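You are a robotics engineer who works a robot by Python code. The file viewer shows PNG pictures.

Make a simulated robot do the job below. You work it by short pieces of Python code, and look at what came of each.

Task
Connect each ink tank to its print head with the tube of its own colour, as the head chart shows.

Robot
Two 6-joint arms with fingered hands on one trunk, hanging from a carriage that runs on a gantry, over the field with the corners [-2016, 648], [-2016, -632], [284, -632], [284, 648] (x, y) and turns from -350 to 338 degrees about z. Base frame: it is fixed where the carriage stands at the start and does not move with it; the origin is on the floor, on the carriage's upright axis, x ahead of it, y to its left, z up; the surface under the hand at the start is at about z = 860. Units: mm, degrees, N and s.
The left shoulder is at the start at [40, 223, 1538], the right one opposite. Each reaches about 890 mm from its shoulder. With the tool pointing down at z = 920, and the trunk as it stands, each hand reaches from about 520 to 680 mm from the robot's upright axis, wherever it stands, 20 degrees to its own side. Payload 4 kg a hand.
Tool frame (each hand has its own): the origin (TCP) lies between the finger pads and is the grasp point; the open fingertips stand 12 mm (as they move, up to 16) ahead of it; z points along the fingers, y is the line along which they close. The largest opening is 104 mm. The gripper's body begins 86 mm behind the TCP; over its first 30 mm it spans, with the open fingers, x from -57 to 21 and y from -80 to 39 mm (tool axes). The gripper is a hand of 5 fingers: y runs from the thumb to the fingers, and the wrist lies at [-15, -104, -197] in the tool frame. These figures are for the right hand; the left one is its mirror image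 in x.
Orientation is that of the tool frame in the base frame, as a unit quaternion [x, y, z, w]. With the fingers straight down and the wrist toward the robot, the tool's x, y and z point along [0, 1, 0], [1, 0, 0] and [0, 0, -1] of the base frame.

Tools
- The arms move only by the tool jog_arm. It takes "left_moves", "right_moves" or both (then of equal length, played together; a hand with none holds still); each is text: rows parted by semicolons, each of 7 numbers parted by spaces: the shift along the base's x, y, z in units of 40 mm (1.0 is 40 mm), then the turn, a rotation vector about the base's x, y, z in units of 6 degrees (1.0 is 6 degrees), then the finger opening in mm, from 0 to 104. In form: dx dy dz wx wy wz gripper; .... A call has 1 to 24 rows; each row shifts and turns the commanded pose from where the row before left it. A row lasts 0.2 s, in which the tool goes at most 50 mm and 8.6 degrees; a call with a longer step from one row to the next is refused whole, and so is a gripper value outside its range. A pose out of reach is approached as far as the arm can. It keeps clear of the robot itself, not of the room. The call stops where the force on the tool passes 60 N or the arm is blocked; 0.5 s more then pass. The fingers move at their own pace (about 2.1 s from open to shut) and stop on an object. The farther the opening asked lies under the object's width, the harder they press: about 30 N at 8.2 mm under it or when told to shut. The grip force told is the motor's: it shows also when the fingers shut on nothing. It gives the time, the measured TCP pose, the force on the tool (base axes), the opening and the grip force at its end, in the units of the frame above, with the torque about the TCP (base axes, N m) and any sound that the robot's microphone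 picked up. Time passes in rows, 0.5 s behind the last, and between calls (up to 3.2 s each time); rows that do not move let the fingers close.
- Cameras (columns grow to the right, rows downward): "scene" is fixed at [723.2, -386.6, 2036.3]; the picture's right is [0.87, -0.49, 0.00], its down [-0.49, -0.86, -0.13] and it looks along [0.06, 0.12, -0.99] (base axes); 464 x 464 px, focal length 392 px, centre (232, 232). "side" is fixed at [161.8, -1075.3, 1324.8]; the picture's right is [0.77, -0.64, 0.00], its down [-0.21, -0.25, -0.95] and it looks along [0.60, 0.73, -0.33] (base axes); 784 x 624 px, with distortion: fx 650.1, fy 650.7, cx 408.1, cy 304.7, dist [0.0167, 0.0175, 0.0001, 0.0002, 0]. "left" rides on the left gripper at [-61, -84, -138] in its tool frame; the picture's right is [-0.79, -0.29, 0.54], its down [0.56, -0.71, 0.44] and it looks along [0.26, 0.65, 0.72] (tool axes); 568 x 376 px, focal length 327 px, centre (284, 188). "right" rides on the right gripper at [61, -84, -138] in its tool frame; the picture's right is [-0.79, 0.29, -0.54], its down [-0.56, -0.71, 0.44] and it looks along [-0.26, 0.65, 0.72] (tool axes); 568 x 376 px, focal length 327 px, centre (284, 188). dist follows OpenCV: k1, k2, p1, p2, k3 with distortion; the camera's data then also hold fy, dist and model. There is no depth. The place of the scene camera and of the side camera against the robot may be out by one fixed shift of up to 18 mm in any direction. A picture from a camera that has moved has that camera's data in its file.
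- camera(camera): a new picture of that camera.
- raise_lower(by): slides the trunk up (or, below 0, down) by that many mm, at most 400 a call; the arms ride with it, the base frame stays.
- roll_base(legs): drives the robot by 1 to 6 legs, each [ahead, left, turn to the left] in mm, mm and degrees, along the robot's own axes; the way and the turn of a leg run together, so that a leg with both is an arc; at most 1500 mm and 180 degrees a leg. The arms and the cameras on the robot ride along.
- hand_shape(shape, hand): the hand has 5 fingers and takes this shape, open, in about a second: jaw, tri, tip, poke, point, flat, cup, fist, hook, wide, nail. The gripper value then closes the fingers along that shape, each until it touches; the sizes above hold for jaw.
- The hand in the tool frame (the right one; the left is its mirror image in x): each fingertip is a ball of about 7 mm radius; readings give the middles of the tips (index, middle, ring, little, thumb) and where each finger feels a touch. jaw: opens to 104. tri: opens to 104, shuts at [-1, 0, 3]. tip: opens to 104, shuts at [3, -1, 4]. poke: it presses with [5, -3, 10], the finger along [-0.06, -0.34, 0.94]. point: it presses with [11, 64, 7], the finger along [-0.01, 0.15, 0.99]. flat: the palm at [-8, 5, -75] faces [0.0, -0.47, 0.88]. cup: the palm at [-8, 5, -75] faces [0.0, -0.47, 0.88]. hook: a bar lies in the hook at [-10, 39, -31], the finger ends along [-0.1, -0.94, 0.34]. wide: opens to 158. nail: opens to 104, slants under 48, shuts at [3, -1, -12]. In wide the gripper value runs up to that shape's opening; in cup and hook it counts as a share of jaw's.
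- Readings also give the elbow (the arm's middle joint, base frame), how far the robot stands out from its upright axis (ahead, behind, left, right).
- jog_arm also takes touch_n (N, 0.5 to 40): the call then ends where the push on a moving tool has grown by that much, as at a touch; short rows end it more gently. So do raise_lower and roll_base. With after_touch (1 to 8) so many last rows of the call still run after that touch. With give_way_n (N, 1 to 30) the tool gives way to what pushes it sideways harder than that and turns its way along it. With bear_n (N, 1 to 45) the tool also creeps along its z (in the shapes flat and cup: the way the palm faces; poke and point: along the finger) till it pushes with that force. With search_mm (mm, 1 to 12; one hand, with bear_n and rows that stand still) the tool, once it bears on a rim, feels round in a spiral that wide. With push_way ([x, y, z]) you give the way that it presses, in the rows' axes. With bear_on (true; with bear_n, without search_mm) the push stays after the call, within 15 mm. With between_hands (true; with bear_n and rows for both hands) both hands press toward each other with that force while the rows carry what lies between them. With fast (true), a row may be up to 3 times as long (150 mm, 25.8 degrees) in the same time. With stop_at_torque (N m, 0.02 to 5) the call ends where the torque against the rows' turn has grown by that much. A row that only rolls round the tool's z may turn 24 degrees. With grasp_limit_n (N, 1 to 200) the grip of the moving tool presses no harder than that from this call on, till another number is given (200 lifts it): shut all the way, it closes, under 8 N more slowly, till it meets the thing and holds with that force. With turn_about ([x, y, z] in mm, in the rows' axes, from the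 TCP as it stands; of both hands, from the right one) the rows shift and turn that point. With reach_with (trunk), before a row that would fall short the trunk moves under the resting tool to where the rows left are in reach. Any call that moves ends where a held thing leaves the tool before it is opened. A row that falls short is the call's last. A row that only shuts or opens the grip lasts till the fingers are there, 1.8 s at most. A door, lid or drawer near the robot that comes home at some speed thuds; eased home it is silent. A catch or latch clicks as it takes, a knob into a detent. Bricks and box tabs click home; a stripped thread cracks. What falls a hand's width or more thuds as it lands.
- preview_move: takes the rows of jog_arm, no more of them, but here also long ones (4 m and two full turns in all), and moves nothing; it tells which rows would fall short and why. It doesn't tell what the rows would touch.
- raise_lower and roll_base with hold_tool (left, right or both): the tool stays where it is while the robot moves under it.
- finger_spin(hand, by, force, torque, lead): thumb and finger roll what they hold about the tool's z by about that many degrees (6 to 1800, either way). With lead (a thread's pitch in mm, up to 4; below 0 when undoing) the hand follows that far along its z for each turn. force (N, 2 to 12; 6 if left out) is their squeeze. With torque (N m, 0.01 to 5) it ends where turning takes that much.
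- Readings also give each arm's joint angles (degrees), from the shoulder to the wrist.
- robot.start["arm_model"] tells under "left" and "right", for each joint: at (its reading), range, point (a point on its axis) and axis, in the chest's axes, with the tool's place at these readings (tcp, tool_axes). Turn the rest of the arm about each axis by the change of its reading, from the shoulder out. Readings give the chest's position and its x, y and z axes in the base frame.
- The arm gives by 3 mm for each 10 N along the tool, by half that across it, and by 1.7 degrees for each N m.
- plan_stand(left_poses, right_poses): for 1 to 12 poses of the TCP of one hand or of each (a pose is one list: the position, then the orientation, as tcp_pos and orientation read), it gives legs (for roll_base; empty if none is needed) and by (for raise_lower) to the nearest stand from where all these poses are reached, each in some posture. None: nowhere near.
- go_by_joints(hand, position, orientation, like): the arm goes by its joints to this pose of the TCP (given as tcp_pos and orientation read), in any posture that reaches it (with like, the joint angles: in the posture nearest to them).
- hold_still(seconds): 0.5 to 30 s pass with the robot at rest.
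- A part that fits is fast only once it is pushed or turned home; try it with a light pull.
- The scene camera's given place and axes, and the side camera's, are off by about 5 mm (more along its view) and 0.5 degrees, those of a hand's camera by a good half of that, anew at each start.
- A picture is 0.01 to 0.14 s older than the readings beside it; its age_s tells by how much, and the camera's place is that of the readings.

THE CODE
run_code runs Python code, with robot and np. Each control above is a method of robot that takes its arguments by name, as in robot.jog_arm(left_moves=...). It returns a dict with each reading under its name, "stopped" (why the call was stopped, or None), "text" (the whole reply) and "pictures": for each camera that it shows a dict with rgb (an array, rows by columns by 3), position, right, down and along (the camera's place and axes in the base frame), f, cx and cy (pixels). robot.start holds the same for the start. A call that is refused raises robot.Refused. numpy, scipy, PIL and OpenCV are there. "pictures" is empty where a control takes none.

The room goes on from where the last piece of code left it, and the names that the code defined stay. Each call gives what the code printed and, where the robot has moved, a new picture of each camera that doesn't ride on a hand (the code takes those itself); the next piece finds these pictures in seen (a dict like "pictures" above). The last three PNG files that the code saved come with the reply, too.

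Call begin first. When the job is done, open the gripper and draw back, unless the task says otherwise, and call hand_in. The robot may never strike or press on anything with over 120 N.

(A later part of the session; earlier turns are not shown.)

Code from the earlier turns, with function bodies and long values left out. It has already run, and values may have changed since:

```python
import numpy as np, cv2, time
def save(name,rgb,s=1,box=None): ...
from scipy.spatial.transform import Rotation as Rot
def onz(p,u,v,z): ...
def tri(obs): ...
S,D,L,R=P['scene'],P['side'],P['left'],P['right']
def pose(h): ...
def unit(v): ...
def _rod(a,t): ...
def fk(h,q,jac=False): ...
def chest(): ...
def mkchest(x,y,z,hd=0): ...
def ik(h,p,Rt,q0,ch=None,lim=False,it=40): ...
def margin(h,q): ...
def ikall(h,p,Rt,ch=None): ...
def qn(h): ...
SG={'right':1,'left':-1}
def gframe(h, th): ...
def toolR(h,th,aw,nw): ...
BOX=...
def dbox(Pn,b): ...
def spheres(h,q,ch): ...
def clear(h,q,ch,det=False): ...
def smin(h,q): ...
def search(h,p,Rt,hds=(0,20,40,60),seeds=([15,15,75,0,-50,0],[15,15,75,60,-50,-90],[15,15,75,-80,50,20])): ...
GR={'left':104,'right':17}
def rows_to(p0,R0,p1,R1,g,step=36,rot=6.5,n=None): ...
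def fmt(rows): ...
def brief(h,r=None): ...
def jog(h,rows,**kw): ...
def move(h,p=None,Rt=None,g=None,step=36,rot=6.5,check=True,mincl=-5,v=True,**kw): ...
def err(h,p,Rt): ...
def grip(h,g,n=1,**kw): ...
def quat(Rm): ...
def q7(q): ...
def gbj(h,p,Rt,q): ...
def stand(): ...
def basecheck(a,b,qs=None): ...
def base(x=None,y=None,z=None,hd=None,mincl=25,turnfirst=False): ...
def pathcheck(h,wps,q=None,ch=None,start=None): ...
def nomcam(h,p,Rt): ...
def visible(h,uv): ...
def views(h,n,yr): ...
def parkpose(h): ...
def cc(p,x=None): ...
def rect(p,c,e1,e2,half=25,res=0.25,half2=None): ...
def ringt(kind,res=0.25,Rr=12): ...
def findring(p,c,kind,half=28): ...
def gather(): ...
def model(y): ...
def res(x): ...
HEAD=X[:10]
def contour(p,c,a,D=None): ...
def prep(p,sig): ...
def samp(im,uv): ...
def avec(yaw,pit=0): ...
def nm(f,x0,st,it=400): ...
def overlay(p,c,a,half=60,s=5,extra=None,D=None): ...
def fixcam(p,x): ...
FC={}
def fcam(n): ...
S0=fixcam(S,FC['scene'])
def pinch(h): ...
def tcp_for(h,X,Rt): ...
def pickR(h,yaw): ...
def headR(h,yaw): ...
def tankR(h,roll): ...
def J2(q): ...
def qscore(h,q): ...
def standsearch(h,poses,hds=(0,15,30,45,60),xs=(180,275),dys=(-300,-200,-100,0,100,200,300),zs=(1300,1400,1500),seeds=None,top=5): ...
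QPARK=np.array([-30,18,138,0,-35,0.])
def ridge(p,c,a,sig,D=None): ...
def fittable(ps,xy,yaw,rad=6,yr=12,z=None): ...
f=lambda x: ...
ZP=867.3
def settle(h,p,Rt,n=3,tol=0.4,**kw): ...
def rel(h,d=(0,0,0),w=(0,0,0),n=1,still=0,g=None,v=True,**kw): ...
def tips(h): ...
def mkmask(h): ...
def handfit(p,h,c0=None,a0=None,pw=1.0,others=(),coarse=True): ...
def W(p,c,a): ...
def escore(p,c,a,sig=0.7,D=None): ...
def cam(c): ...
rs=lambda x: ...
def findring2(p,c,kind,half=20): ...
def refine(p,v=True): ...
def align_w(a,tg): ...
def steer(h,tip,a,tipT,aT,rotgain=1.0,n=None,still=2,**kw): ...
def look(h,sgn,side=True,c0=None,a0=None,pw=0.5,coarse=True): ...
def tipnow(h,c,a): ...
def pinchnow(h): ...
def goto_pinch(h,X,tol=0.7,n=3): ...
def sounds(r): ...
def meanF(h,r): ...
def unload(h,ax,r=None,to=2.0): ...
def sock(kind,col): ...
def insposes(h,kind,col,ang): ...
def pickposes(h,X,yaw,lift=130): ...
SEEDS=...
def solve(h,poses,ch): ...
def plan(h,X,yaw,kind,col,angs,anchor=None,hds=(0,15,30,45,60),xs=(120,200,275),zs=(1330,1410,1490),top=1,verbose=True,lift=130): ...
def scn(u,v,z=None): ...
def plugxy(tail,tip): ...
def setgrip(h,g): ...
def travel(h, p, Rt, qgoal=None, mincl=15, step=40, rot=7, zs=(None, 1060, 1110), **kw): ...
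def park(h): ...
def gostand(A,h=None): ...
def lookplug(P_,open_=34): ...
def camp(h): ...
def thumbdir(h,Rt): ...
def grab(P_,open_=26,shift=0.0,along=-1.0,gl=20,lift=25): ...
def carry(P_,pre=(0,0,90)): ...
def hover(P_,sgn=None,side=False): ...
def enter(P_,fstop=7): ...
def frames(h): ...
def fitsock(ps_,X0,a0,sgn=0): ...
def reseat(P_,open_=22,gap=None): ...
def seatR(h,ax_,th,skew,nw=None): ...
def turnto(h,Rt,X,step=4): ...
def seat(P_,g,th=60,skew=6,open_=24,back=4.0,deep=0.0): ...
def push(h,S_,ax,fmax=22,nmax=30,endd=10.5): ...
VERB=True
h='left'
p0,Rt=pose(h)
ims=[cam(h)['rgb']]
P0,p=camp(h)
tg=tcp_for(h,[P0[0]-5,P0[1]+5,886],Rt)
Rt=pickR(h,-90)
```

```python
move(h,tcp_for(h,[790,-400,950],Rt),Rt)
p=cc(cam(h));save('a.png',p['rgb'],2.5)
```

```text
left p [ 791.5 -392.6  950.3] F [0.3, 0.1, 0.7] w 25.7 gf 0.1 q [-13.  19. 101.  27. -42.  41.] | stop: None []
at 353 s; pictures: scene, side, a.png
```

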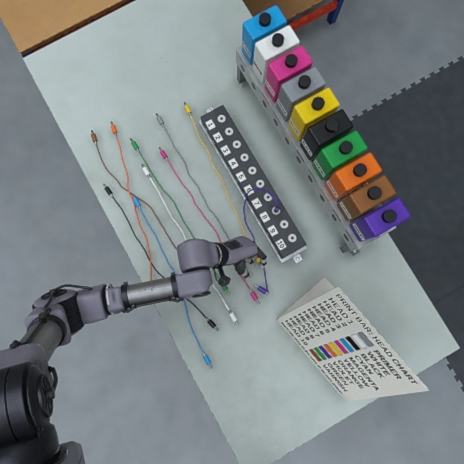

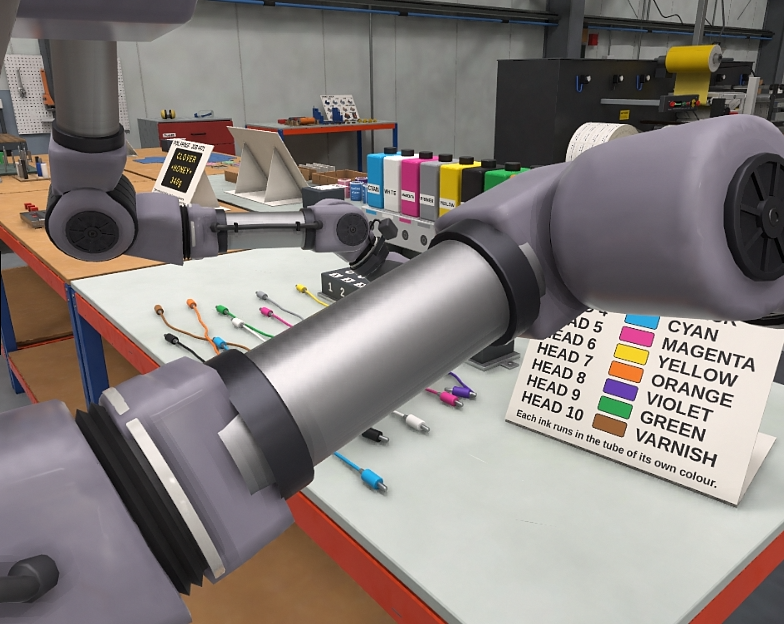

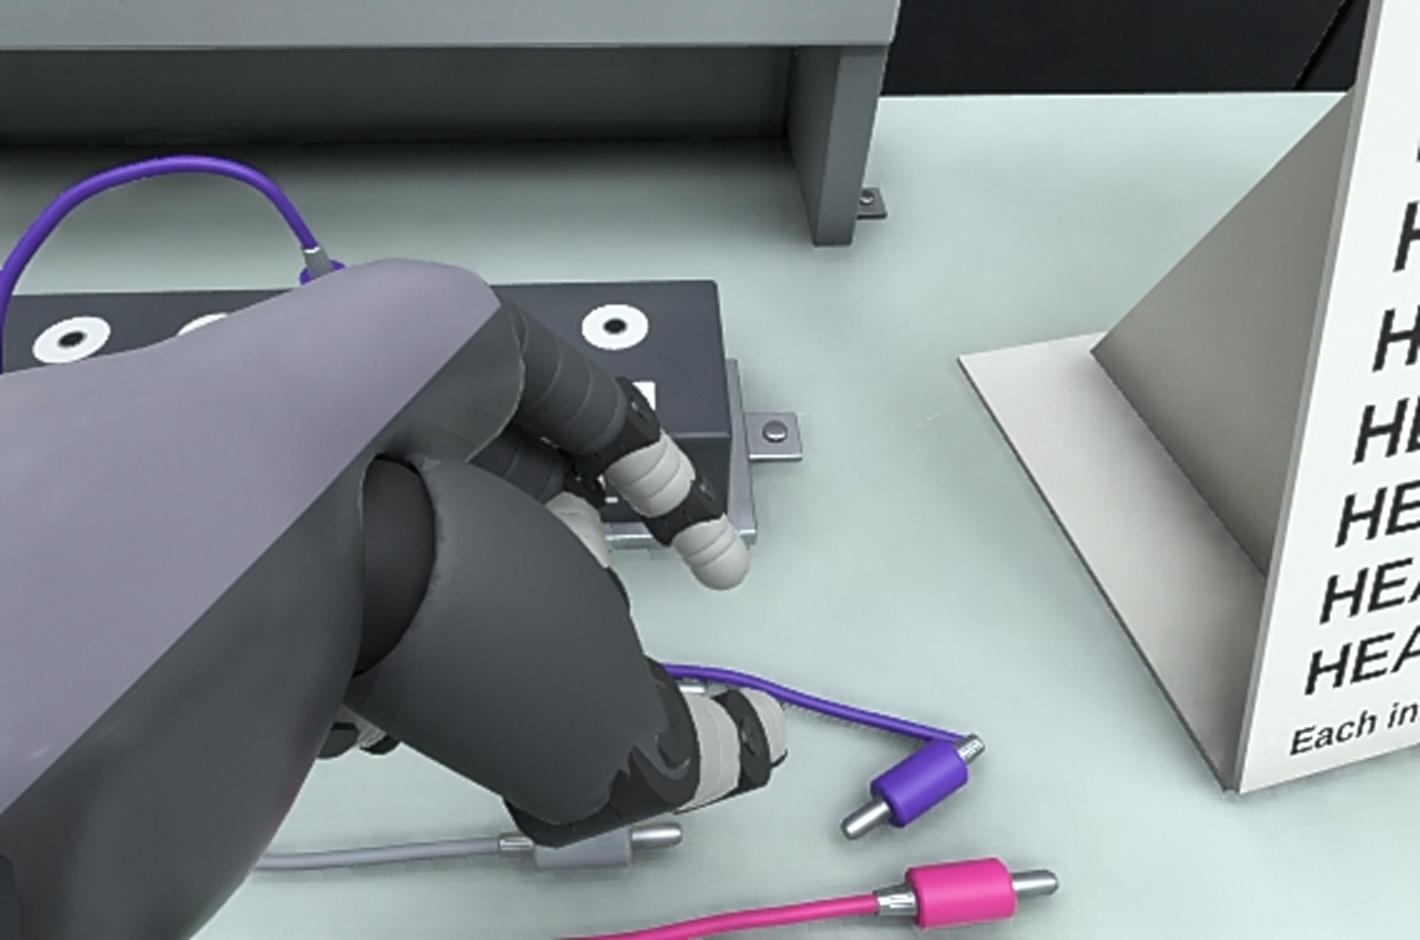

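```python
pv=p
for n,u,v in[('backL',960,358),('frontL',1240,790),('supp',1090,350)]: print(n,onz(p,u/2.5,v/2.5,861))
D1=fixcam(D,FC['side'])
print('top',tri([(S0,1015/3,860/3),(D1,130+1318/3,130+265/3)]),'botR',onz(S0,1037/3,1200/3,861),'botL',onz(S0,833/3,960/3,861),'edge pt',tri([(p,1385/2.5,0),(D1,130+1228/3,130+555/3)]))
tail=onz(p,918/2.5,782/2.5,ZP);tip=onz(p,845/2.5,832/2.5,ZP);yaw=np.degrees(np.arctan2(*(tip-tail)[1::-1]))
Xv,yv,s=fittable([p],tail,yaw);print(Xv,yv,s)
```

```text
backL [ 967.48 -517.17  861.  ]
frontL [ 779.58 -555.34  861.  ]
supp [ 970.41 -577.1   861.  ]
top (array([ 925.47, -522.23, 1124.57]), array([0.29, 0.29])) botR [ 836.35 -843.98  861.  ] botL [ 781.37 -554.57  861.  ] edge pt (array([ 867.76, -533.25, 1020.14]), array([25.45, 25.45]))
[ 784.67 -457.05  867.3 ] 117.76390684495654 0.578875842583588
at 353 s; pictures: none, as the robot has not moved
```

```python
c0=np.array([780,-553,860.]);c1=np.array([836,-844,860.]);ct=np.array([925,-520,1126.]);cb=np.array([968,-516,860.]);cs=np.array([970,-575,860.])
g=np.linspace(0,1,18)
CH=np.array([c0+(c1-c0)*a+(ct-c0)*b for a in g for b in g]+[c0+(cb-c0)*a for a in g]+[(cs+(c0+[10,-58,0]-cs)*a)*(1-b)+(ct+[5,-58,-20])*b for a in g[::2] for b in g[::2]])
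t=time.time()
o=plan('right',Xv,yv,'t','violet',(30,45,15),anchor=HEAD[7]+[0,0,40],top=4);print(time.time()-t)
for P_ in o[:2]: print([clear('right',q,mkchest(*P_['A']),True) for q in P_['qa']])
```

```text
10.416806936264038
at 353 s; pictures: none, as the robot has not moved
```

```python
def stands_for(h,poses,hds=(-15,0,15,30,45,60),xs=(120,200,275),zs=(1330,1410,1490),top=5):
    s=SG[h];res=[]
    for hd in hds:
      for cx in xs:
        for cz in zs:
          for y in np.arange(-600,601,75):
            if abs(y-(poses[0][0][1]+s*(180-hd*2.5)))>380: continue
            ch=mkchest(cx,y,cz,s*hd);r=solve(h,poses,ch)
            if r: res.append((round(r[0],1),np.array([cx,y,cz,s*hd],float),r[1]))
    res.sort(key=lambda r:-r[0]);out=[]
    for sc_,st,qs in res[:top]:
        print(sc_,st,qs[1].round(),[round(clear(h,q,mkchest(*st))) for q in qs],round(basecheck(st,st,{h:qs[0],('left' if h=='right' else 'right'):QPARK})))
    return res
a=stands_for('right',pickposes('right',Xv,yv));print()
b=stands_for('right',insposes('right','t','violet',30));print()
b=stands_for('right',insposes('right','t','violet',45))
```

```text
65.0 [ 200. -150. 1330.    0.] [ 30.  21.  65.  59. -76. -13.] [-31, -8, 25] -31
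65.0 [ 275. -225. 1330.    0.] [ 12.  17.  94.  53. -77.   0.] [-31, -8, 25] -31
65.0 [ 275. -150. 1330.    0.] [ 13.  28.  87.  64. -74.  -5.] [-31, -8, 25] -31
65.0 [ 275.  -75. 1330.    0.] [ 17.  35.  76.  74. -74. -13.] [-31, -8, 25] -31
65.0 [ 275. -225. 1410.    0.] [ 13.  14.  79.  53. -68. -11.] [-31, -9, 25] -31

62.2 [ 275.    0. 1410.   15.] [ 27.  34.  65.  18. -78. 123.] [48, 25, 10] 48
60.1 [ 275. -150. 1490.   15.] [ 27.  15.  61.  -1. -73. 131.] [48, 25, 10] 48
58.4 [ 275. -225. 1490.   15.] [ 29.   7.  60.  -9. -74. 135.] [48, 25, 10] 48
56.6 [ 275.  -75. 1490.   15.] [ 27.  23.  57.   7. -70. 127.] [48, 25, 10] 48
54.2 [ 275.  -75. 1410.   15.] [ 27.  26.  72.  10. -84. 128.] [48, 25, 10] 48

63.0 [ 275.  -75. 1410.   15.] [ 26.  33.  71.  31. -82. 128.] [38, 10, 3] 38
60.8 [ 275. -150. 1490.   15.] [ 27.  21.  62.  20. -72. 129.] [38, 10, 4] 38
60.2 [ 275. -225. 1490.   15.] [ 27.  13.  64.  11. -74. 133.] [38, 10, 5] 38
57.2 [ 275. -300. 1490.   15.] [ 29.   4.  63.   2. -74. 137.] [38, 10, 6] 38
56.3 [ 275. -375. 1490.   30.] [ 18.  14.  77.   7. -78. 151.] [38, 10, 10] 38
at 353 s; pictures: none, as the robot has not moved
```

```python
def grasp_at(h,c,hy,th=35,open_=26,gl=15,along=0.0):
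    Rt=toolR(h,th,avec(hy),[0,0,-1]);G=c+avec(hy)*along;G[2]=870.0;GR[h]=open_
    travel(h,tcp_for(h,G+[0,0,45],Rt),Rt)
    for z in(20,4):
        P0,p=camp(h);rel(h,G+[0,0,z]-P0,n=3,still=2,v=False)
    for i in range(10):
        r=rel(h,(0,0,-1.0),still=3,v=False)
        if meanF(h,r)[2]>1.3: break
    P0,p=camp(h);print('touch at',P0-G,meanF(h,r))
    GR[h]=0;rel(h,grasp_limit_n=gl,v=False);rel(h,still=2);rel(h,(0,0,30),n=4,still=1)
def put_down(h,xy,hy,th=35,open_=28):
    Rt=toolR(h,th,avec(hy),[0,0,-1])
    travel(h,tcp_for(h,np.r_[xy,900],Rt),Rt,step=15,rot=5,mincl=8)
    P0,p=camp(h);rel(h,[0,0,875-P0[2]],n=4,still=2,v=False)
    for i in range(10):
        r=rel(h,(0,0,-1.0),still=3,v=False)
        if meanF(h,r)[2]>1.0: break
    rel(h,(0,0,1),v=False);GR[h]=open_;rel(h,v=False);rel(h,(0,0,60),n=5,still=1)
h='left'
Ra=toolR(h,15,avec(yv-180),[0,0,-1]);Rb=toolR(h,15,avec(-180),[0,0,-1])
print(pathcheck(h,[(tcp_for(h,Xv+[0,0,45],Ra),Ra),(tcp_for(h,Xv+[0,0,3],Ra),Ra),(tcp_for(h,Xv+[0,0,33],Ra),Ra),(tcp_for(h,[800,-440,900],Rb),Rb),(tcp_for(h,[800,-440,870],Rb),Rb)]))
grasp_at(h,Xv.copy(),yv-180,th=15,open_=24)
save('a.png',cam(h)['rgb'],2)
```

```text
{'ok': True, 'm': 14, 'cl': 20, 'sm': 54, 'j2': -9, 'q': array([ 24.,  14.,  52.,  54., -79., -74.])}
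Traceback (most recent call last):
  File "code51", line 23, in <module>
    grasp_at(h,Xv.copy(),yv-180,th=15,open_=24)
    ~~~~~~~~^^^^^^^^^^^^^^^^^^^^^^^^^^^^^^^^^^^
  File "code51", line 4, in grasp_at
    travel(h,tcp_for(h,G+[0,0,45],Rt),Rt)
    ~~~~~~^^^^^^^^^^^^^^^^^^^^^^^^^^^^^^^
  File "code36", line 21, in travel
    raise Exception('no travel path '+str(pathcheck(h,opts[0])))
Exception: no travel path {'ok': True, 'm': 13, 'cl': 69, 'sm': 74, 'j2': -10, 'q': array([ -6., -10.,  87., -40., -52.,  74.])}
at 353 s; pictures: none, as the robot has not moved
```

```python
ps_=[(tcp_for(h,Xv+[0,0,45],Ra),Ra),(tcp_for(h,Xv+[0,0,3],Ra),Ra),(tcp_for(h,[800,-440,900],toolR(h,15,avec(-120),[0,0,-1])),toolR(h,15,avec(-120),[0,0,-1])),(tcp_for(h,[800,-440,870],Rb),Rb)]
a=stands_for(h,ps_,zs=(1410,1490));print([q.round() for q in a[0][2]])
rel(h,[-30,30,80],n=3)
gostand(a[0][1],h)
grasp_at(h,Xv.copy(),yv-180,th=15,open_=24)
save('a.png',cam(h)['rgb'],2)
```

```text
65.0 [ 200. -600. 1410.  -30.] [ -7.  10.  94. -24. -65.  86.] [74, 32, 30, 20] 40
65.0 [ 275. -600. 1410.  -30.] [-18.   5. 104. -30. -65.  87.] [74, 32, 30, 20] 40
65.0 [ 200. -525. 1410.  -45.] [-16.  16.  99. -24. -73. 103.] [74, 32, 30, 20] 39
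65.0 [ 200. -450. 1410.  -45.] [ -6.   6.  93. -32. -74.  98.] [74, 32, 30, 20] 39
65.0 [ 200. -300. 1410.  -60.] [  1.   6.  86. -34. -83. 110.] [74, 32, 30, 20] 39
[array([ -7.,  12., 102., -22., -73.,  83.]), array([ -7.,  10.,  94., -24., -65.,  86.]), array([-13.,  37., 100.,  35., -46.,  26.]), array([ 14.,  36.,  67.,  75., -79., -60.])]
left p [ 762.4 -362.7 1032.8] F [0.1, -0.3, 0.4] w 25.7 gf 0.1 q [-24.  35. 118.  27. -44.  59.] | stop: None []
stand [ 198.1 -597.4 1409.9  -30.5]
left p [ 784.7 -453.4  916.6] F [-0.5, 0.2, 0.2] w 25.7 gf 0.0 q [ -7.  12. 102. -22. -73.  83.] | stop: None []
touch at [-0.04  1.49  2.41] [0.24 0.15 2.31]
left p [ 783.8 -450.2  874. ] F [0.58, 1.24, 2.66] w 6.5 gf 15.2 q [ -7.  11.  94. -24. -66.  86.] | stop: None ['left_touch: [[-5.1, 7.4, 3.3], -, -, -, [-1.6, -8.3, 2.2]]']
left p [ 784.2 -451.7  902.8] F [0.4, 0.5, 0.1] w 6.5 gf 14.5 q [ -7.  12. 100. -22. -71.  84.] | stop: None ['left_touch: [[-4.7, 5.8, 3.7], -, -, -, [-1.1, -7.6, 2.1]]']
at 368 s; pictures: scene, side, a.png
```

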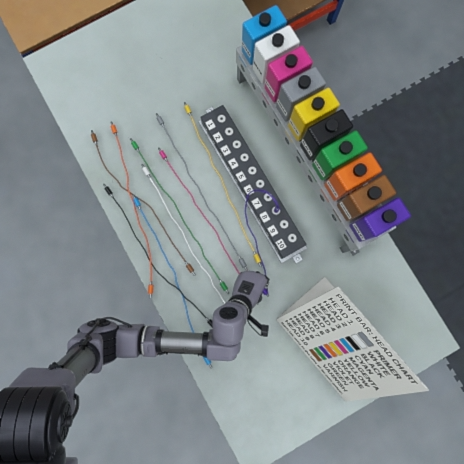

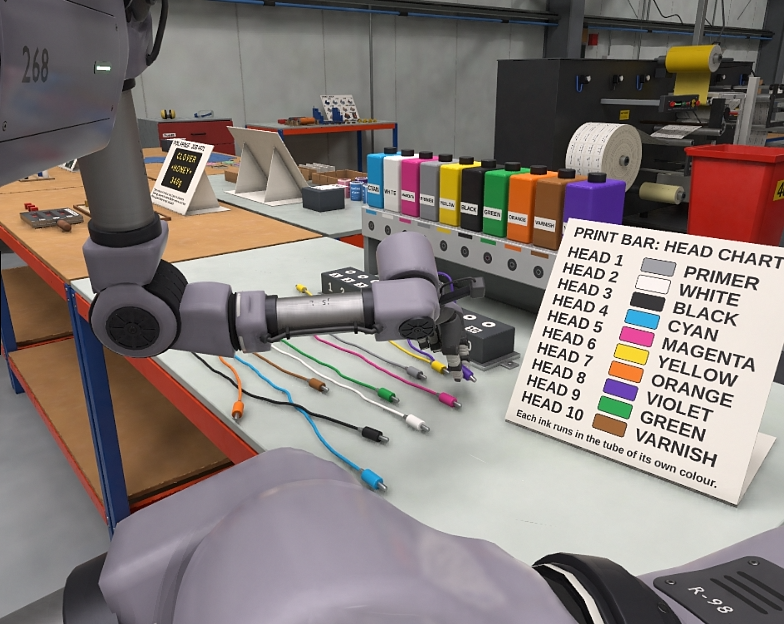

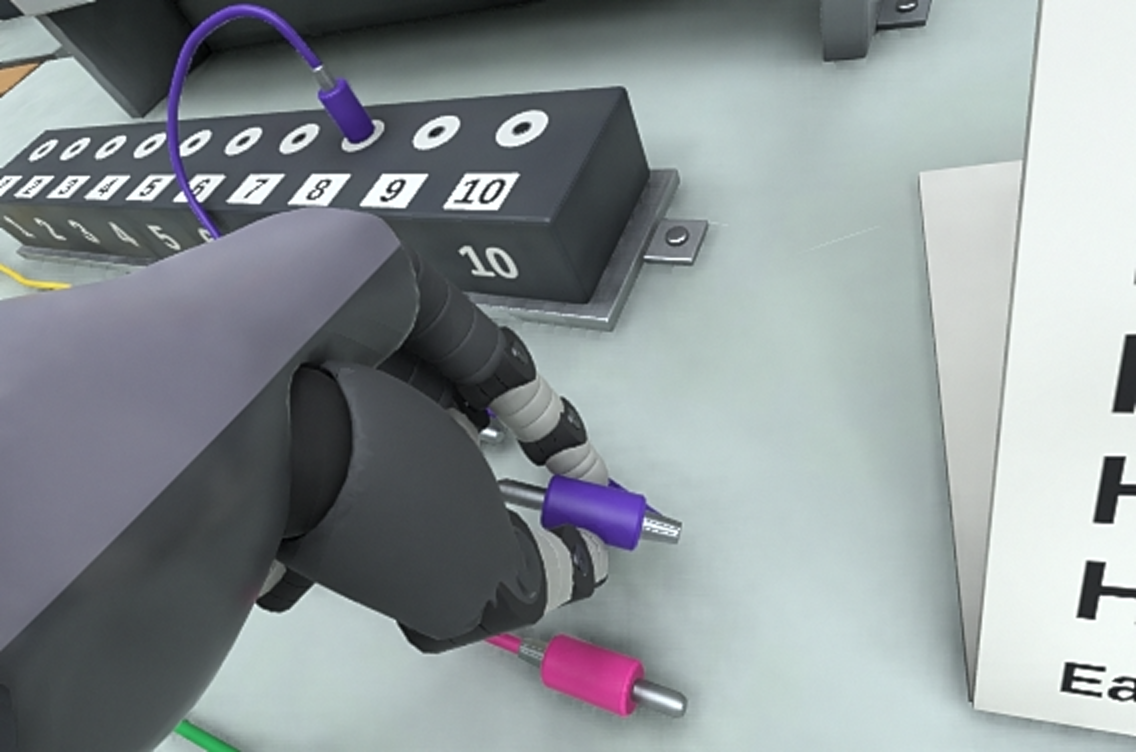

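```python
Rm=toolR(h,15,avec(-120),[0,0,-1]);move(h,tcp_for(h,[795,-445,905],Rm),Rm,rot=5)
put_down(h,[800,-440],-182,th=15)
p=cc(cam(h));save('a.png',p['rgb'],2)
```

```text
left p [ 796.5 -440.2  909.2] F [-0.2, 0.2, -0.5] w 6.4 gf 15.0 q [-14.  38. 102.  34. -46.  28.] | stop: None ['left_touch: [[-5.4, 6.1, 3.1], -, -, -, [-0.1, -7.6, 2.4]]']
left p [ 805.  -441.3  901.4] F [0.8, -0.5, 0.7] w 6.5 gf 14.8 q [ 13.  39.  73.  77. -81. -57.] | stop: None ['left_touch: [[-5.4, 6.5, 2.5], -, -, -, [0.4, -8.0, 2.0]]']
left p [ 804.1 -441.2  932.6] F [0.3, -0.8, -0.4] w 31.3 gf 0.0 q [ 11.  42.  79.  80. -81. -52.] | stop: None []
at 382 s; pictures: scene, side, a.png
```

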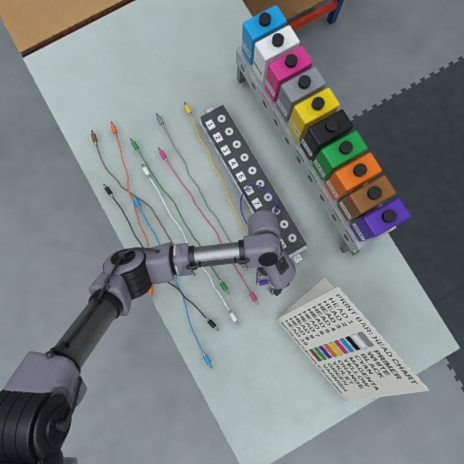

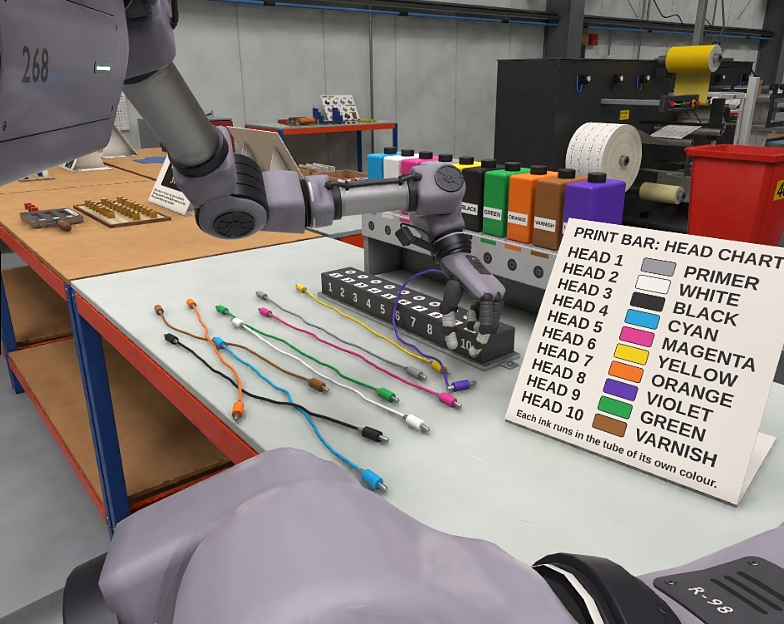

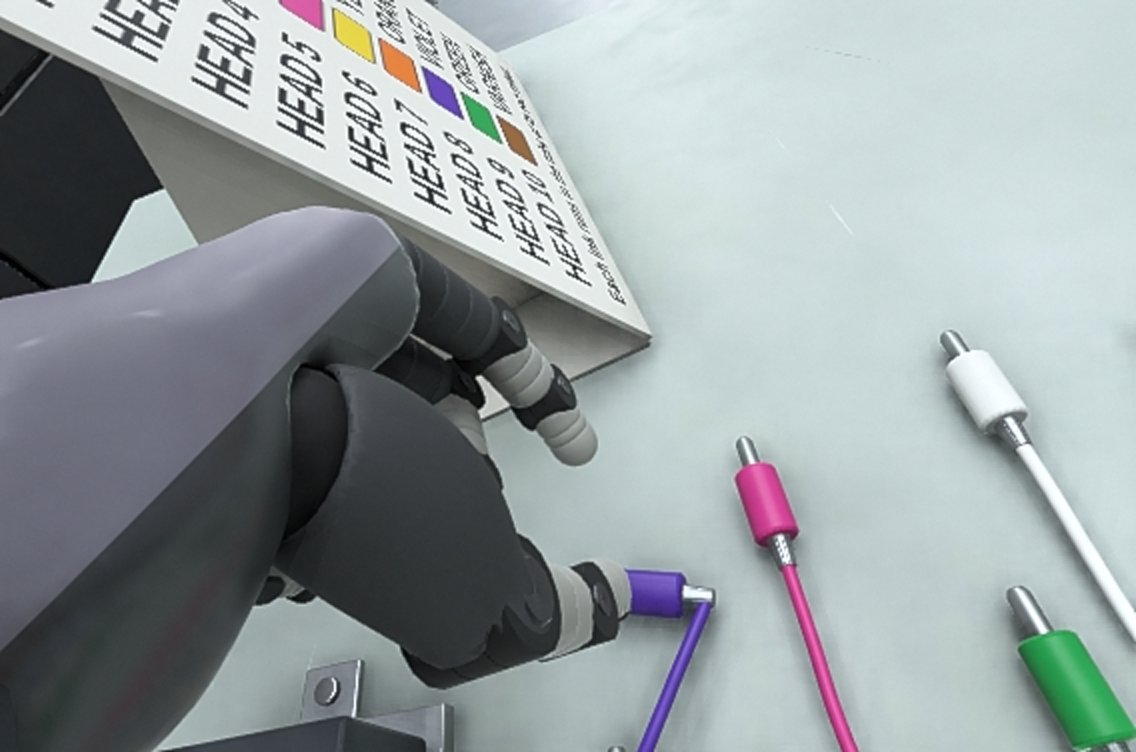

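```python
tail=onz(p,655/2,594/2,ZP);Xv,yv,s=fittable([p],tail,-3);print(Xv,yv,s)
PLN=plan('left',Xv,yv,'t','violet',(60,50),anchor=HEAD[7]+[0,0,40],zs=(1410,1490),hds=(15,30,45))[0]
rel(h,[-30,0,60],n=3);Rm=pickR(h,-90);travel(h,tcp_for(h,[760,-420,1010],Rm),Rm)
gostand(PLN['A'],h);lookplug(PLN)
```

```text
[ 798.54 -440.84  867.3 ] -14.087599976933232 0.23313383090911588
55.1 left A [ 200. -600. 1490.  -30.] yB -600 ang 50 [  3.   4.  62. -46. -65. 153.] [ 44.  25.  30.  24. -58. 130.] {'ok': True, 'm': 14, 'cl': 83, 'sm': 86, 'j2': 7, 'q': array([  9.,  36.,  96.,  33., -84., 158.])} {'table': (114, 17), 'bar': (62, 17), 'rack': (22, 19), 'tanks': (10, 18), 'chart': (57, 10)}
left p [ 771.6 -440.8  994.3] F [0.3, -0.1, 0.6] w 31.3 gf 0.1 q [  1.  54.  97.  89. -76. -40.] | stop: None []
Traceback (most recent call last):
  File "code54", line 4, in <module>
    rel(h,[-30,0,60],n=3);Rm=pickR(h,-90);travel(h,tcp_for(h,[760,-420,1010],Rm),Rm)
                                          ~~~~~~^^^^^^^^^^^^^^^^^^^^^^^^^^^^^^^^^^^^
  File "code36", line 21, in travel
    raise Exception('no travel path '+str(pathcheck(h,opts[0])))
Exception: no travel path {'ok': False, 'm': -99, 'cl': np.float64(79.43697547495597), 'sm': 0, 'j2': np.float64(56.82822031014066), 'q': array([-47.01,  79.55, 101.71, -25.65,   0.94, 135.29])}
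at 383 s; pictures: scene, side
```

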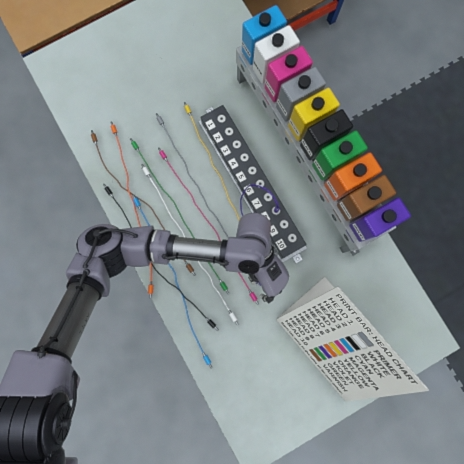

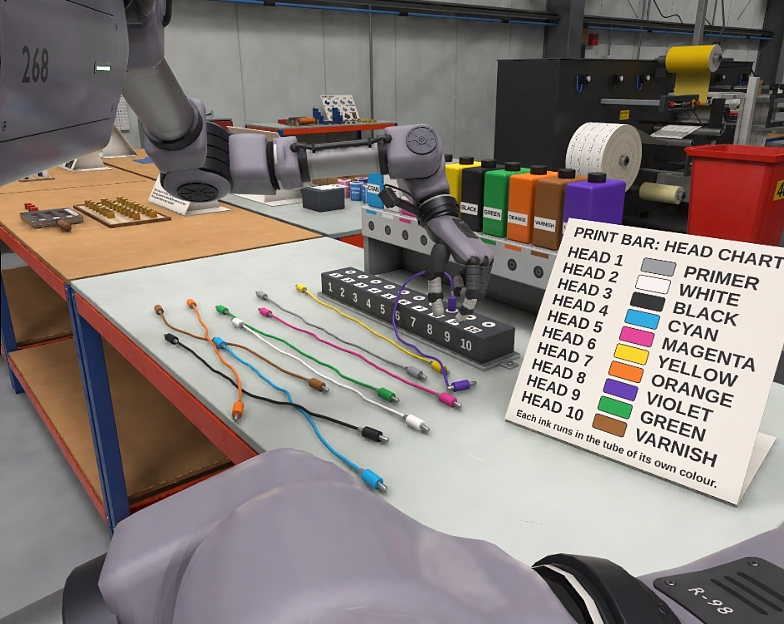

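```python
def tcpclear(p): return min(min(dbox(p[None],bb)[0] for bb in BOX.values()),np.linalg.norm(CH-p,axis=1).min())
def jointpath(h,p,Rt,qgoal=None,mincl=15,step=40,rot=7):
    ch=chest();q0=qn(h);p0,R0_=pose(h);q0,_=ik(h,p0,R0_,q0,ch);q1=None
    for sd_ in ([qgoal] if qgoal is not None else [])+SEEDS:
        q,ok=ik(h,p,Rt,sd_,ch)
        if ok and margin(h,q)>1 and q[4]<0: q1=q;break
    if q1 is None: return None
    cl0=min(mincl,clear(h,q0,ch)-3,clear(h,q1,ch)-3);t0=min(60,tcpclear(p0)-3,tcpclear(p)-3)
    for bump in(0,10,20,30):
        for n in range(2,80):
            ts=np.linspace(0,1,n+1);Q=[q0+(q1-q0)*t+np.array([-0.3,0,1,0,0,0])*bump*np.sin(np.pi*t) for t in ts]
            Ps=[(ch[0]+ch[1]@a,ch[1]@b) for a,b in (fk(h,q) for q in Q)]
            if all(np.linalg.norm(b[0]-a[0])<=step and np.degrees(Rot.from_matrix(b[1]@a[1].T).magnitude())<=rot for a,b in zip(Ps,Ps[1:])): break
        if min(clear(h,q,ch) for q in Q)>=cl0 and min(tcpclear(a) for a,_ in Ps)>=t0 and min(margin(h,q) for q in Q)>0.5:
            Ps[0]=(p0,R0_);return [rows_to(*a,*b,GR[h],n=1)[0] for a,b in zip(Ps,Ps[1:])]
    return None
_travel=travel
def travel(h,p,Rt,qgoal=None,mincl=15,step=40,rot=7,**kw):
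    p=np.array(p,float);c=pathcheck(h,[(p,Rt)]);cl0=min(mincl,clear(h,qn(h),chest())-3)
    good=c['ok'] and c['m']>=2 and c['cl']>=cl0 and c['sm']>25 and c['j2']>-9 and (qgoal is None or np.abs(c['q']-qgoal).max()<25)
    if not good:
        rows=jointpath(h,p,Rt,qgoal,mincl,step,rot)
        if rows:
            r=jog(h,rows,**kw);print('(joint path)',end=' ');brief(h,r)
            if r['stopped'] or np.linalg.norm(pose(h)[0]-p)>8: raise Exception('travel fell short '+r['text'])
            return r
    return _travel(h,p,Rt,qgoal,mincl,step,rot,**kw)
travel(h,tcp_for(h,[760,-420,1010],Rm),Rm)
gostand(PLN['A'],h);lookplug(PLN)
```

```text
Traceback (most recent call last):
  File "code55", line 29, in <module>
    travel(h,tcp_for(h,[760,-420,1010],Rm),Rm)
    ~~~~~~^^^^^^^^^^^^^^^^^^^^^^^^^^^^^^^^^^^^
  File "code55", line 28, in travel
    return _travel(h,p,Rt,qgoal,mincl,step,rot,**kw)
  File "code36", line 21, in travel
    raise Exception('no travel path '+str(pathcheck(h,opts[0])))
Exception: no travel path {'ok': False, 'm': -99, 'cl': np.float64(79.43697547495597), 'sm': 0, 'j2': np.float64(56.82822031014066), 'q': array([-47.01,  79.55, 101.71, -25.65,   0.94, 135.29])}
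at 383 s; pictures: none, as the robot has not moved
```

```python
gostand(PLN['A'],h);lookplug(PLN)
```

```text
stand [ 198.1 -597.4 1489.9  -30.5]
left p [ 757.3 -431.9  996.5] F [0.7, 0.6, -0.6] w 36.6 gf 0.1 q [ -7.   3.  97. -42. -84. 135.] | stop: None []
plug [ 798.98 -438.97  867.3 ] -16.3 0.57
at 392 s; pictures: scene, side, a.png
```

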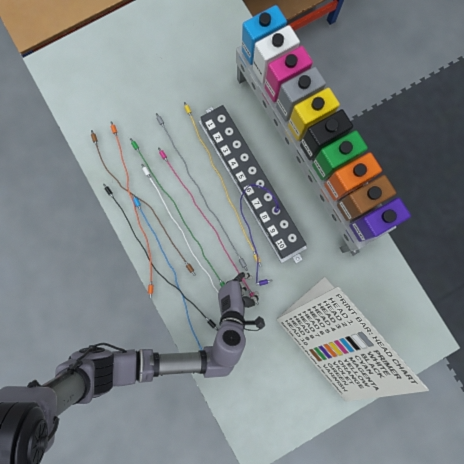

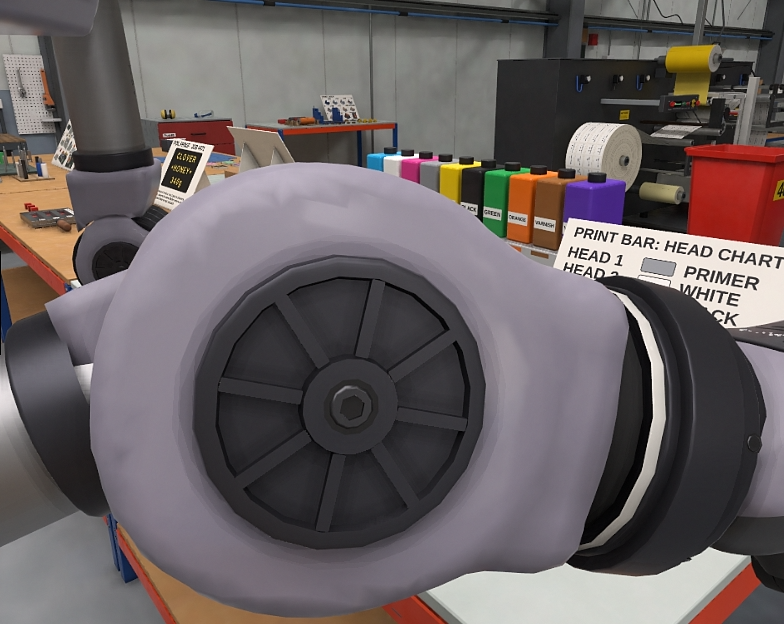

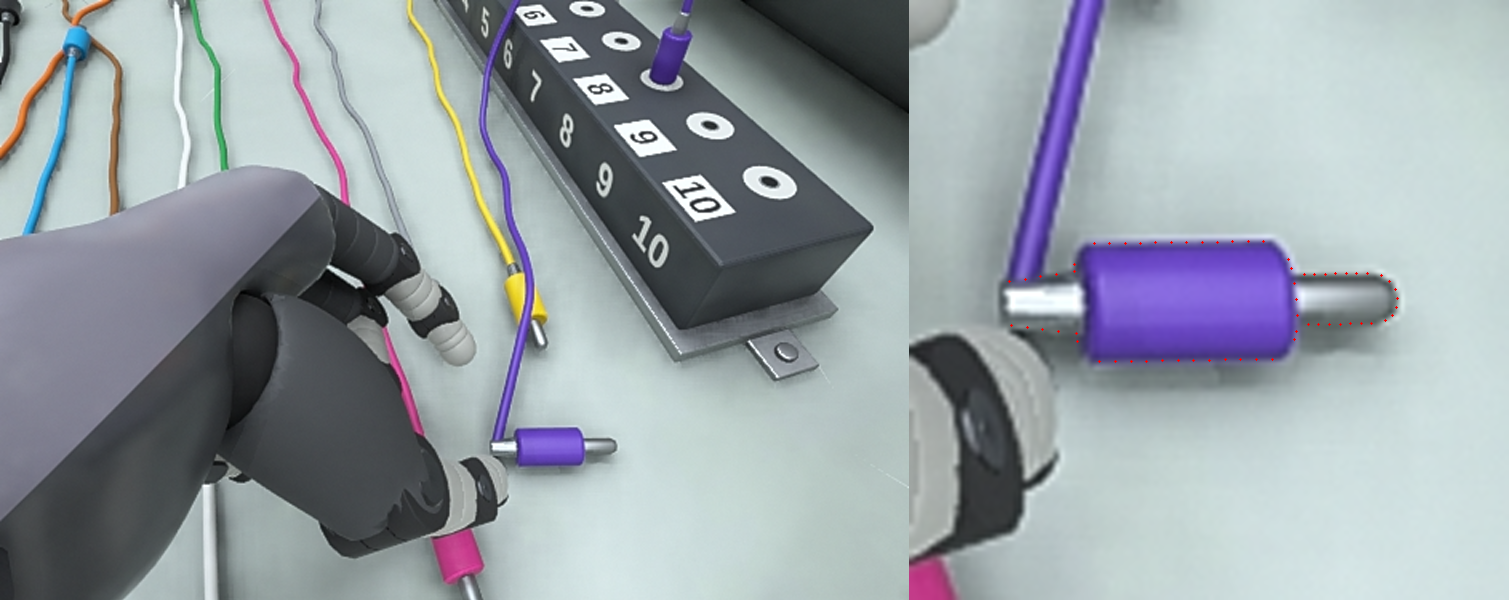

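```python
BOX['cam']=([110,-1130,1270],[215,-1025,1380])
r=grab(PLN,open_=25,along=-2.0)
carry(PLN,pre=(0,20,90));hover(PLN)
```

```text
above [0.64 0.8  5.38]
touch at [ 0.37 -0.4   1.05] [-0.4   0.    2.24] [None, None, None, None, [4.4, -21.5, 11.7]]
left p [ 795.3 -438.   872.5] F [1.15, -0.91, 4.58] w 5.8 gf 19.4 q [  2.   4.  64. -46. -63. 151.] | stop: None ['left_touch: [[-3.5, 4.1, 4.9], -, -, -, [2.0, -9.5, 5.6]]']
left p [ 793.  -436.5  895.4] F [-0.24, 0.11, -0.19] w 5.2 gf 9.1 q [  0.   4.  70. -44. -67. 147.] | stop: None ['left_touch: [[-5.3, 4.1, 4.1], -, -, -, [-1.8, -9.6, 6.0]]']
[]
handfit c(a,b,n)=[ 1.89 -0.33  3.96] ang(b,n)=[-2.24 -1.13] tip=[29.56 -1.41  3.42] s=0.350
left p [ 907.4 -441.  1075.1] F [0.2, -0.2, 0.5] w 5.2 gf 9.0 q [  9.  35.  96.  32. -85. 158.] | stop: None ['left_touch: [[-4.0, 4.6, 4.8], -, -, -, [0.3, -9.2, 5.1]]']
left p [ 907.1 -439.9 1076.3] F [0.4, 0.0, -0.9] w 5.2 gf 8.9 q [  8.  36.  96.  33. -84. 158.] | stop: None ['left_touch: [[-4.4, 4.2, 5.5], -, -, -, [-0.2, -9.5, 5.2]]']
left p [ 977.8 -438.9  989.4] F [-0.2, 0.11, -0.46] w 5.5 gf 9.1 q [ 26.  27.  59.  26. -68. 140.] | stop: None ['left_touch: [[-4.1, 3.5, 5.8], -, -, -, [-0.9, -8.6, 5.7]]']
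rings ['h9', 't9', 't10'] corr [0.62 1.17 1.62 0.04 0.03 0.05] res 0.1
handfit c(a,b,n)=[1.51 0.05 4.42] ang(b,n)=[ 0.23 -0.07] tip=[29.21  0.16  4.38] s=0.339
tip-socket [-31.    -1.66  -2.62] axis [ 1. -0.  0.]
at 411 s; pictures: scene, side, a.png
```

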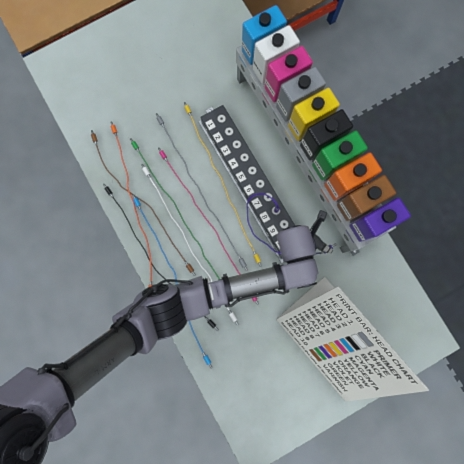

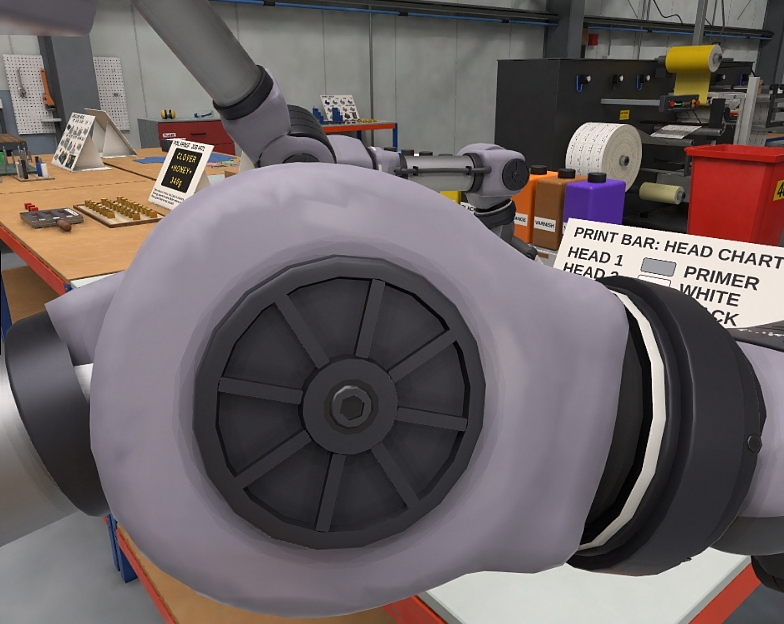

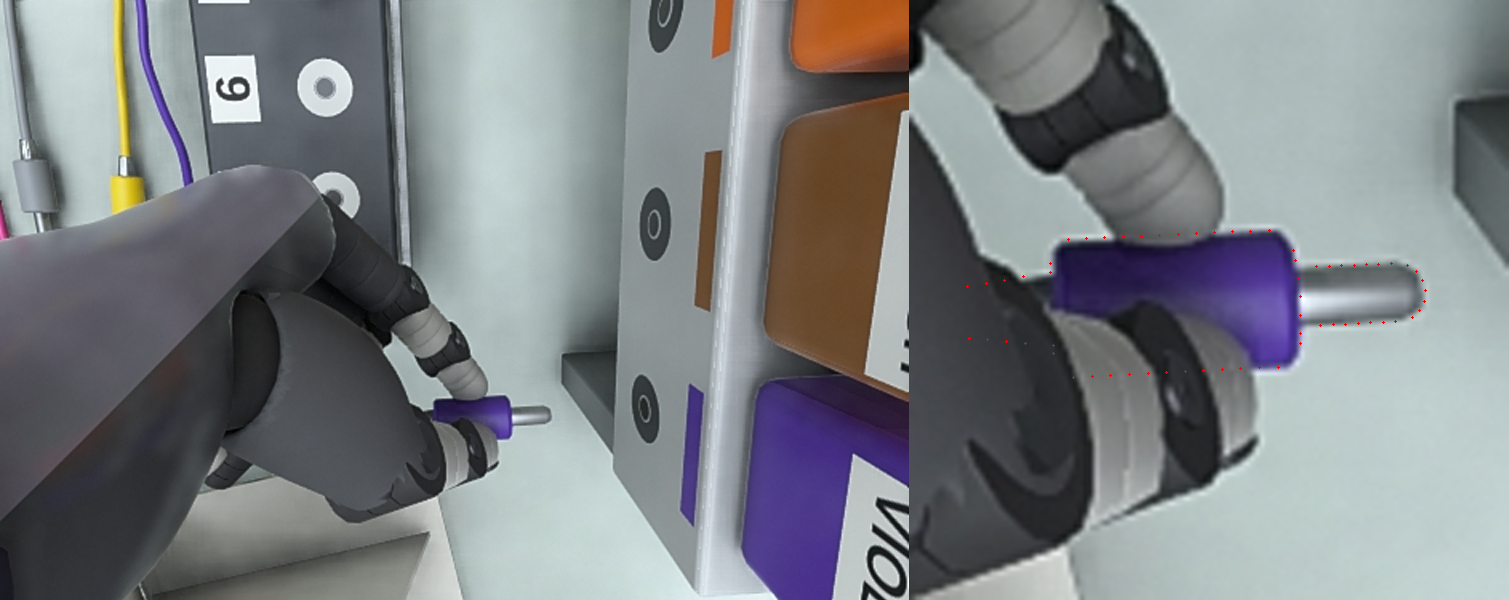

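```python
def enter(P_,fstop=6,gl=22):
    h=P_['h'];S_,ax_=sock(P_['kind'],P_['col']);L_=P_['L'];c,a=P_['c'],P_['a']
    crop=lambda p:p['rgb'][200:320,214:384] if h=='left' else p['rgb'][200:320,184:354]
    steer(h,L_['tip'],L_['aw'],S_-ax_*10,ax_,rotgain=0.8,v=False)
    for k in range(4):
        t_,a_,p=tipnow(h,c,a);d=S_-ax_*(3.0 if k else 4.5)-t_;lat=d-ax_*(d@ax_)
        if k and np.linalg.norm(lat)<0.75: break
        rel(h,d*(1 if k<2 else 0.6),n=2,still=2,v=False)
    t_,a_,p=tipnow(h,c,a);print('before',t_-S_,a_);ims=[crop(p)]
    r=rel(h,still=3,v=False);F0=meanF(h,r);out=[];ok=False
    for i in range(14):
        dep=(t_-S_)@ax_;F=meanF(h,r)-F0;fa=-F@ax_;latF=F+ax_*fa;e=S_-t_;e-=ax_*(e@ax_)
        d=ax_*2.0+(np.clip(e*0.5,-.6,.6) if dep<0.5 and fa<1 else np.clip(latF*0.2,-.8,.8))
        r=rel(h,d,still=3,v=False,grasp_limit_n=gl);t_,a_,p=tipnow(h,c,a);dep=(t_-S_)@ax_;F=meanF(h,r)-F0;fa=-F@ax_
        out.append(f"[{dep:.1f} {fa:.1f} l{np.linalg.norm(F+ax_*fa):.1f}{sounds(r) or ''}]")
        if fa>4 and dep<4: break
        if fa>fstop or dep>12.5: ok=True;break
    print(' '.join(out));print('entered' if ok else 'MISSED',t_-S_,F)
    ims.append(crop(p));P_['ims']=ims;save('b.png',np.hstack(ims),4);return ok
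def release(P_,open_=22):
    h=P_['h'];S_,ax_=sock(P_['kind'],P_['col'])
    r=unload(h,ax_,to=1.0);GR[h]=open_;rel(h,still=1,v=False);rel(h,still=1,v=False)
    p=refine(cc(cam(h)),False);cw,aw,g=fitsock([p],S_,ax_);P_['im0']=overlay(p,cw,aw,50,4);return cw,aw,g
def rearpush(P_,g=7.0,w=2,fmax=24,off=(0,0)):
    h=P_['h'];S_,ax_=sock(P_['kind'],P_['col']);nw,td=frames(h);td=unit(td-ax_*(td@ax_));nw=unit(nw-ax_*(nw@ax_))
    X0=S_+td*(0.7+off[0])+nw*(0.7+off[1])
    P0,p=pinchnow(h);rel(h,-ax_*((g+26+13)+(P0-S_)@ax_),n=3,v=False)
    goto_pinch(h,X0-ax_*(g+26+12.5));GR[h]=w;rel(h,v=False);r=rel(h,still=3,v=False);F0=meanF(h,r)
    pa=pinchnow(h)[1];out=[];snap=False;k=0;P_c,p=pinchnow(h)
    for i in range(30):
        F=meanF(h,r)-F0;fa=-F@ax_;lat=F+ax_*fa;e=X0-P_c;e-=ax_*(e@ax_)
        d=np.clip(e*0.3+lat*0.12,-.7,.7)+ax_*(2.2 if fa<7 else 1.5)
        r=rel(h,d,still=3,v=False);F=meanF(h,r)-F0;P_c,p=pinchnow(h);so=sounds(r);snap=snap or any('snap' in s or 'click' in s for s in so)
        M=np.array(r[h+'_torque'])+np.cross(p['tp']-(S_+ax_*3),F)/1000;u=-np.cross(M,ax_);e=P_c-S_;dep=-e@ax_
        out.append(f"[{dep:.1f} {-F@ax_:.1f}N e({e@td:.1f},{e@nw:.1f}) F({F@td:.1f},{F@nw:.1f}) u({u@td:.2f},{u@nw:.2f}) w{r[h+'_grip_width']}{' '+str(so) if so else ''}]")
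        if -F@ax_>fmax or r['stopped'] or dep<22: break
        if snap:
            k+=1
            if -F@ax_>14 or k>5: break
    print('\n'.join(out) if VERB else ' '.join(out[-5:]))
    p0=p;rel(h,-ax_*16,n=4,v=False);GR[h]=24;rel(h,v=False);rel(h,-nw*12,n=2,still=2,v=False)
    p2=refine(cc(cam(h)),False);cw,aw,g=fitsock([p2],S_,ax_);im=[overlay(q,cw,aw,50,4) for q in(pa,p0,p2)]
    save('c.png',np.hstack([P_.get('im0',im[0])]+im));print('SNAP' if snap else 'no snap','gap',round(g,1));return snap,g
if enter(PLN):
    cw,aw,g=release(PLN)
    rearpush(PLN,float(np.clip(g,6,9)))
```

```text
before [-2.78 -0.2   0.1 ] [ 1. -0.  0.]
[-0.9 -0.6 l0.6] [1.0 -0.1 l0.4] [3.1 0.0 l0.8] [4.9 1.9 l0.7] [5.9 2.9 l1.2] [6.5 5.4 l1.9] [6.8 9.4 l2.7]
entered [ 6.84  2.21 -3.29] [-9.45  1.39  2.3 ]
unloaded [-2.61 -0.55  0.8 ]
gap,tilt,off [ 8.41  5.5  -1.35 -0.29 -0.12] s 0.54
pinch err [-0.63 -0.09 -0.  ]
[46.8 3.9N e(0.7,1.6) F(0.3,0.3) u(0.02,-0.00) w0.2]
[42.7 2.7N e(-0.4,-1.3) F(-0.1,-1.6) u(0.01,-0.05) w0.2]
[42.7 4.8N e(-0.1,-1.0) F(-0.2,-2.9) u(0.01,-0.10) w0.2]
[42.3 8.5N e(-1.5,-0.4) F(0.2,-3.8) u(0.02,-0.18) w0.2]
[41.0 10.6N e(-1.2,-0.6) F(0.1,-4.6) u(0.07,-0.23) w0.2]
[40.8 10.8N e(-1.5,-0.6) F(-0.0,-5.6) u(0.10,-0.24) w0.2]
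[40.8 13.4N e(-2.0,-0.6) F(-1.4,-4.7) u(0.09,-0.26) w0.2]
[40.7 15.7N e(-2.0,-0.5) F(-1.3,-3.7) u(0.09,-0.19) w0.2]
[40.6 18.6N e(-2.2,-0.4) F(-1.4,-4.4) u(0.07,-0.23) w0.2]
[40.7 21.8N e(-1.8,-0.5) F(-1.6,-5.2) u(0.11,-0.30) w0.2]
[40.4 24.2N e(-2.5,-0.4) F(-1.7,-4.6) u(0.14,-0.25) w0.2]
gap,tilt,off [ 7.63  5.97 -2.58 -0.23 -0.34] s 0.59
no snap gap 7.6
at 446 s; pictures: scene, side, b.png, c.png
```

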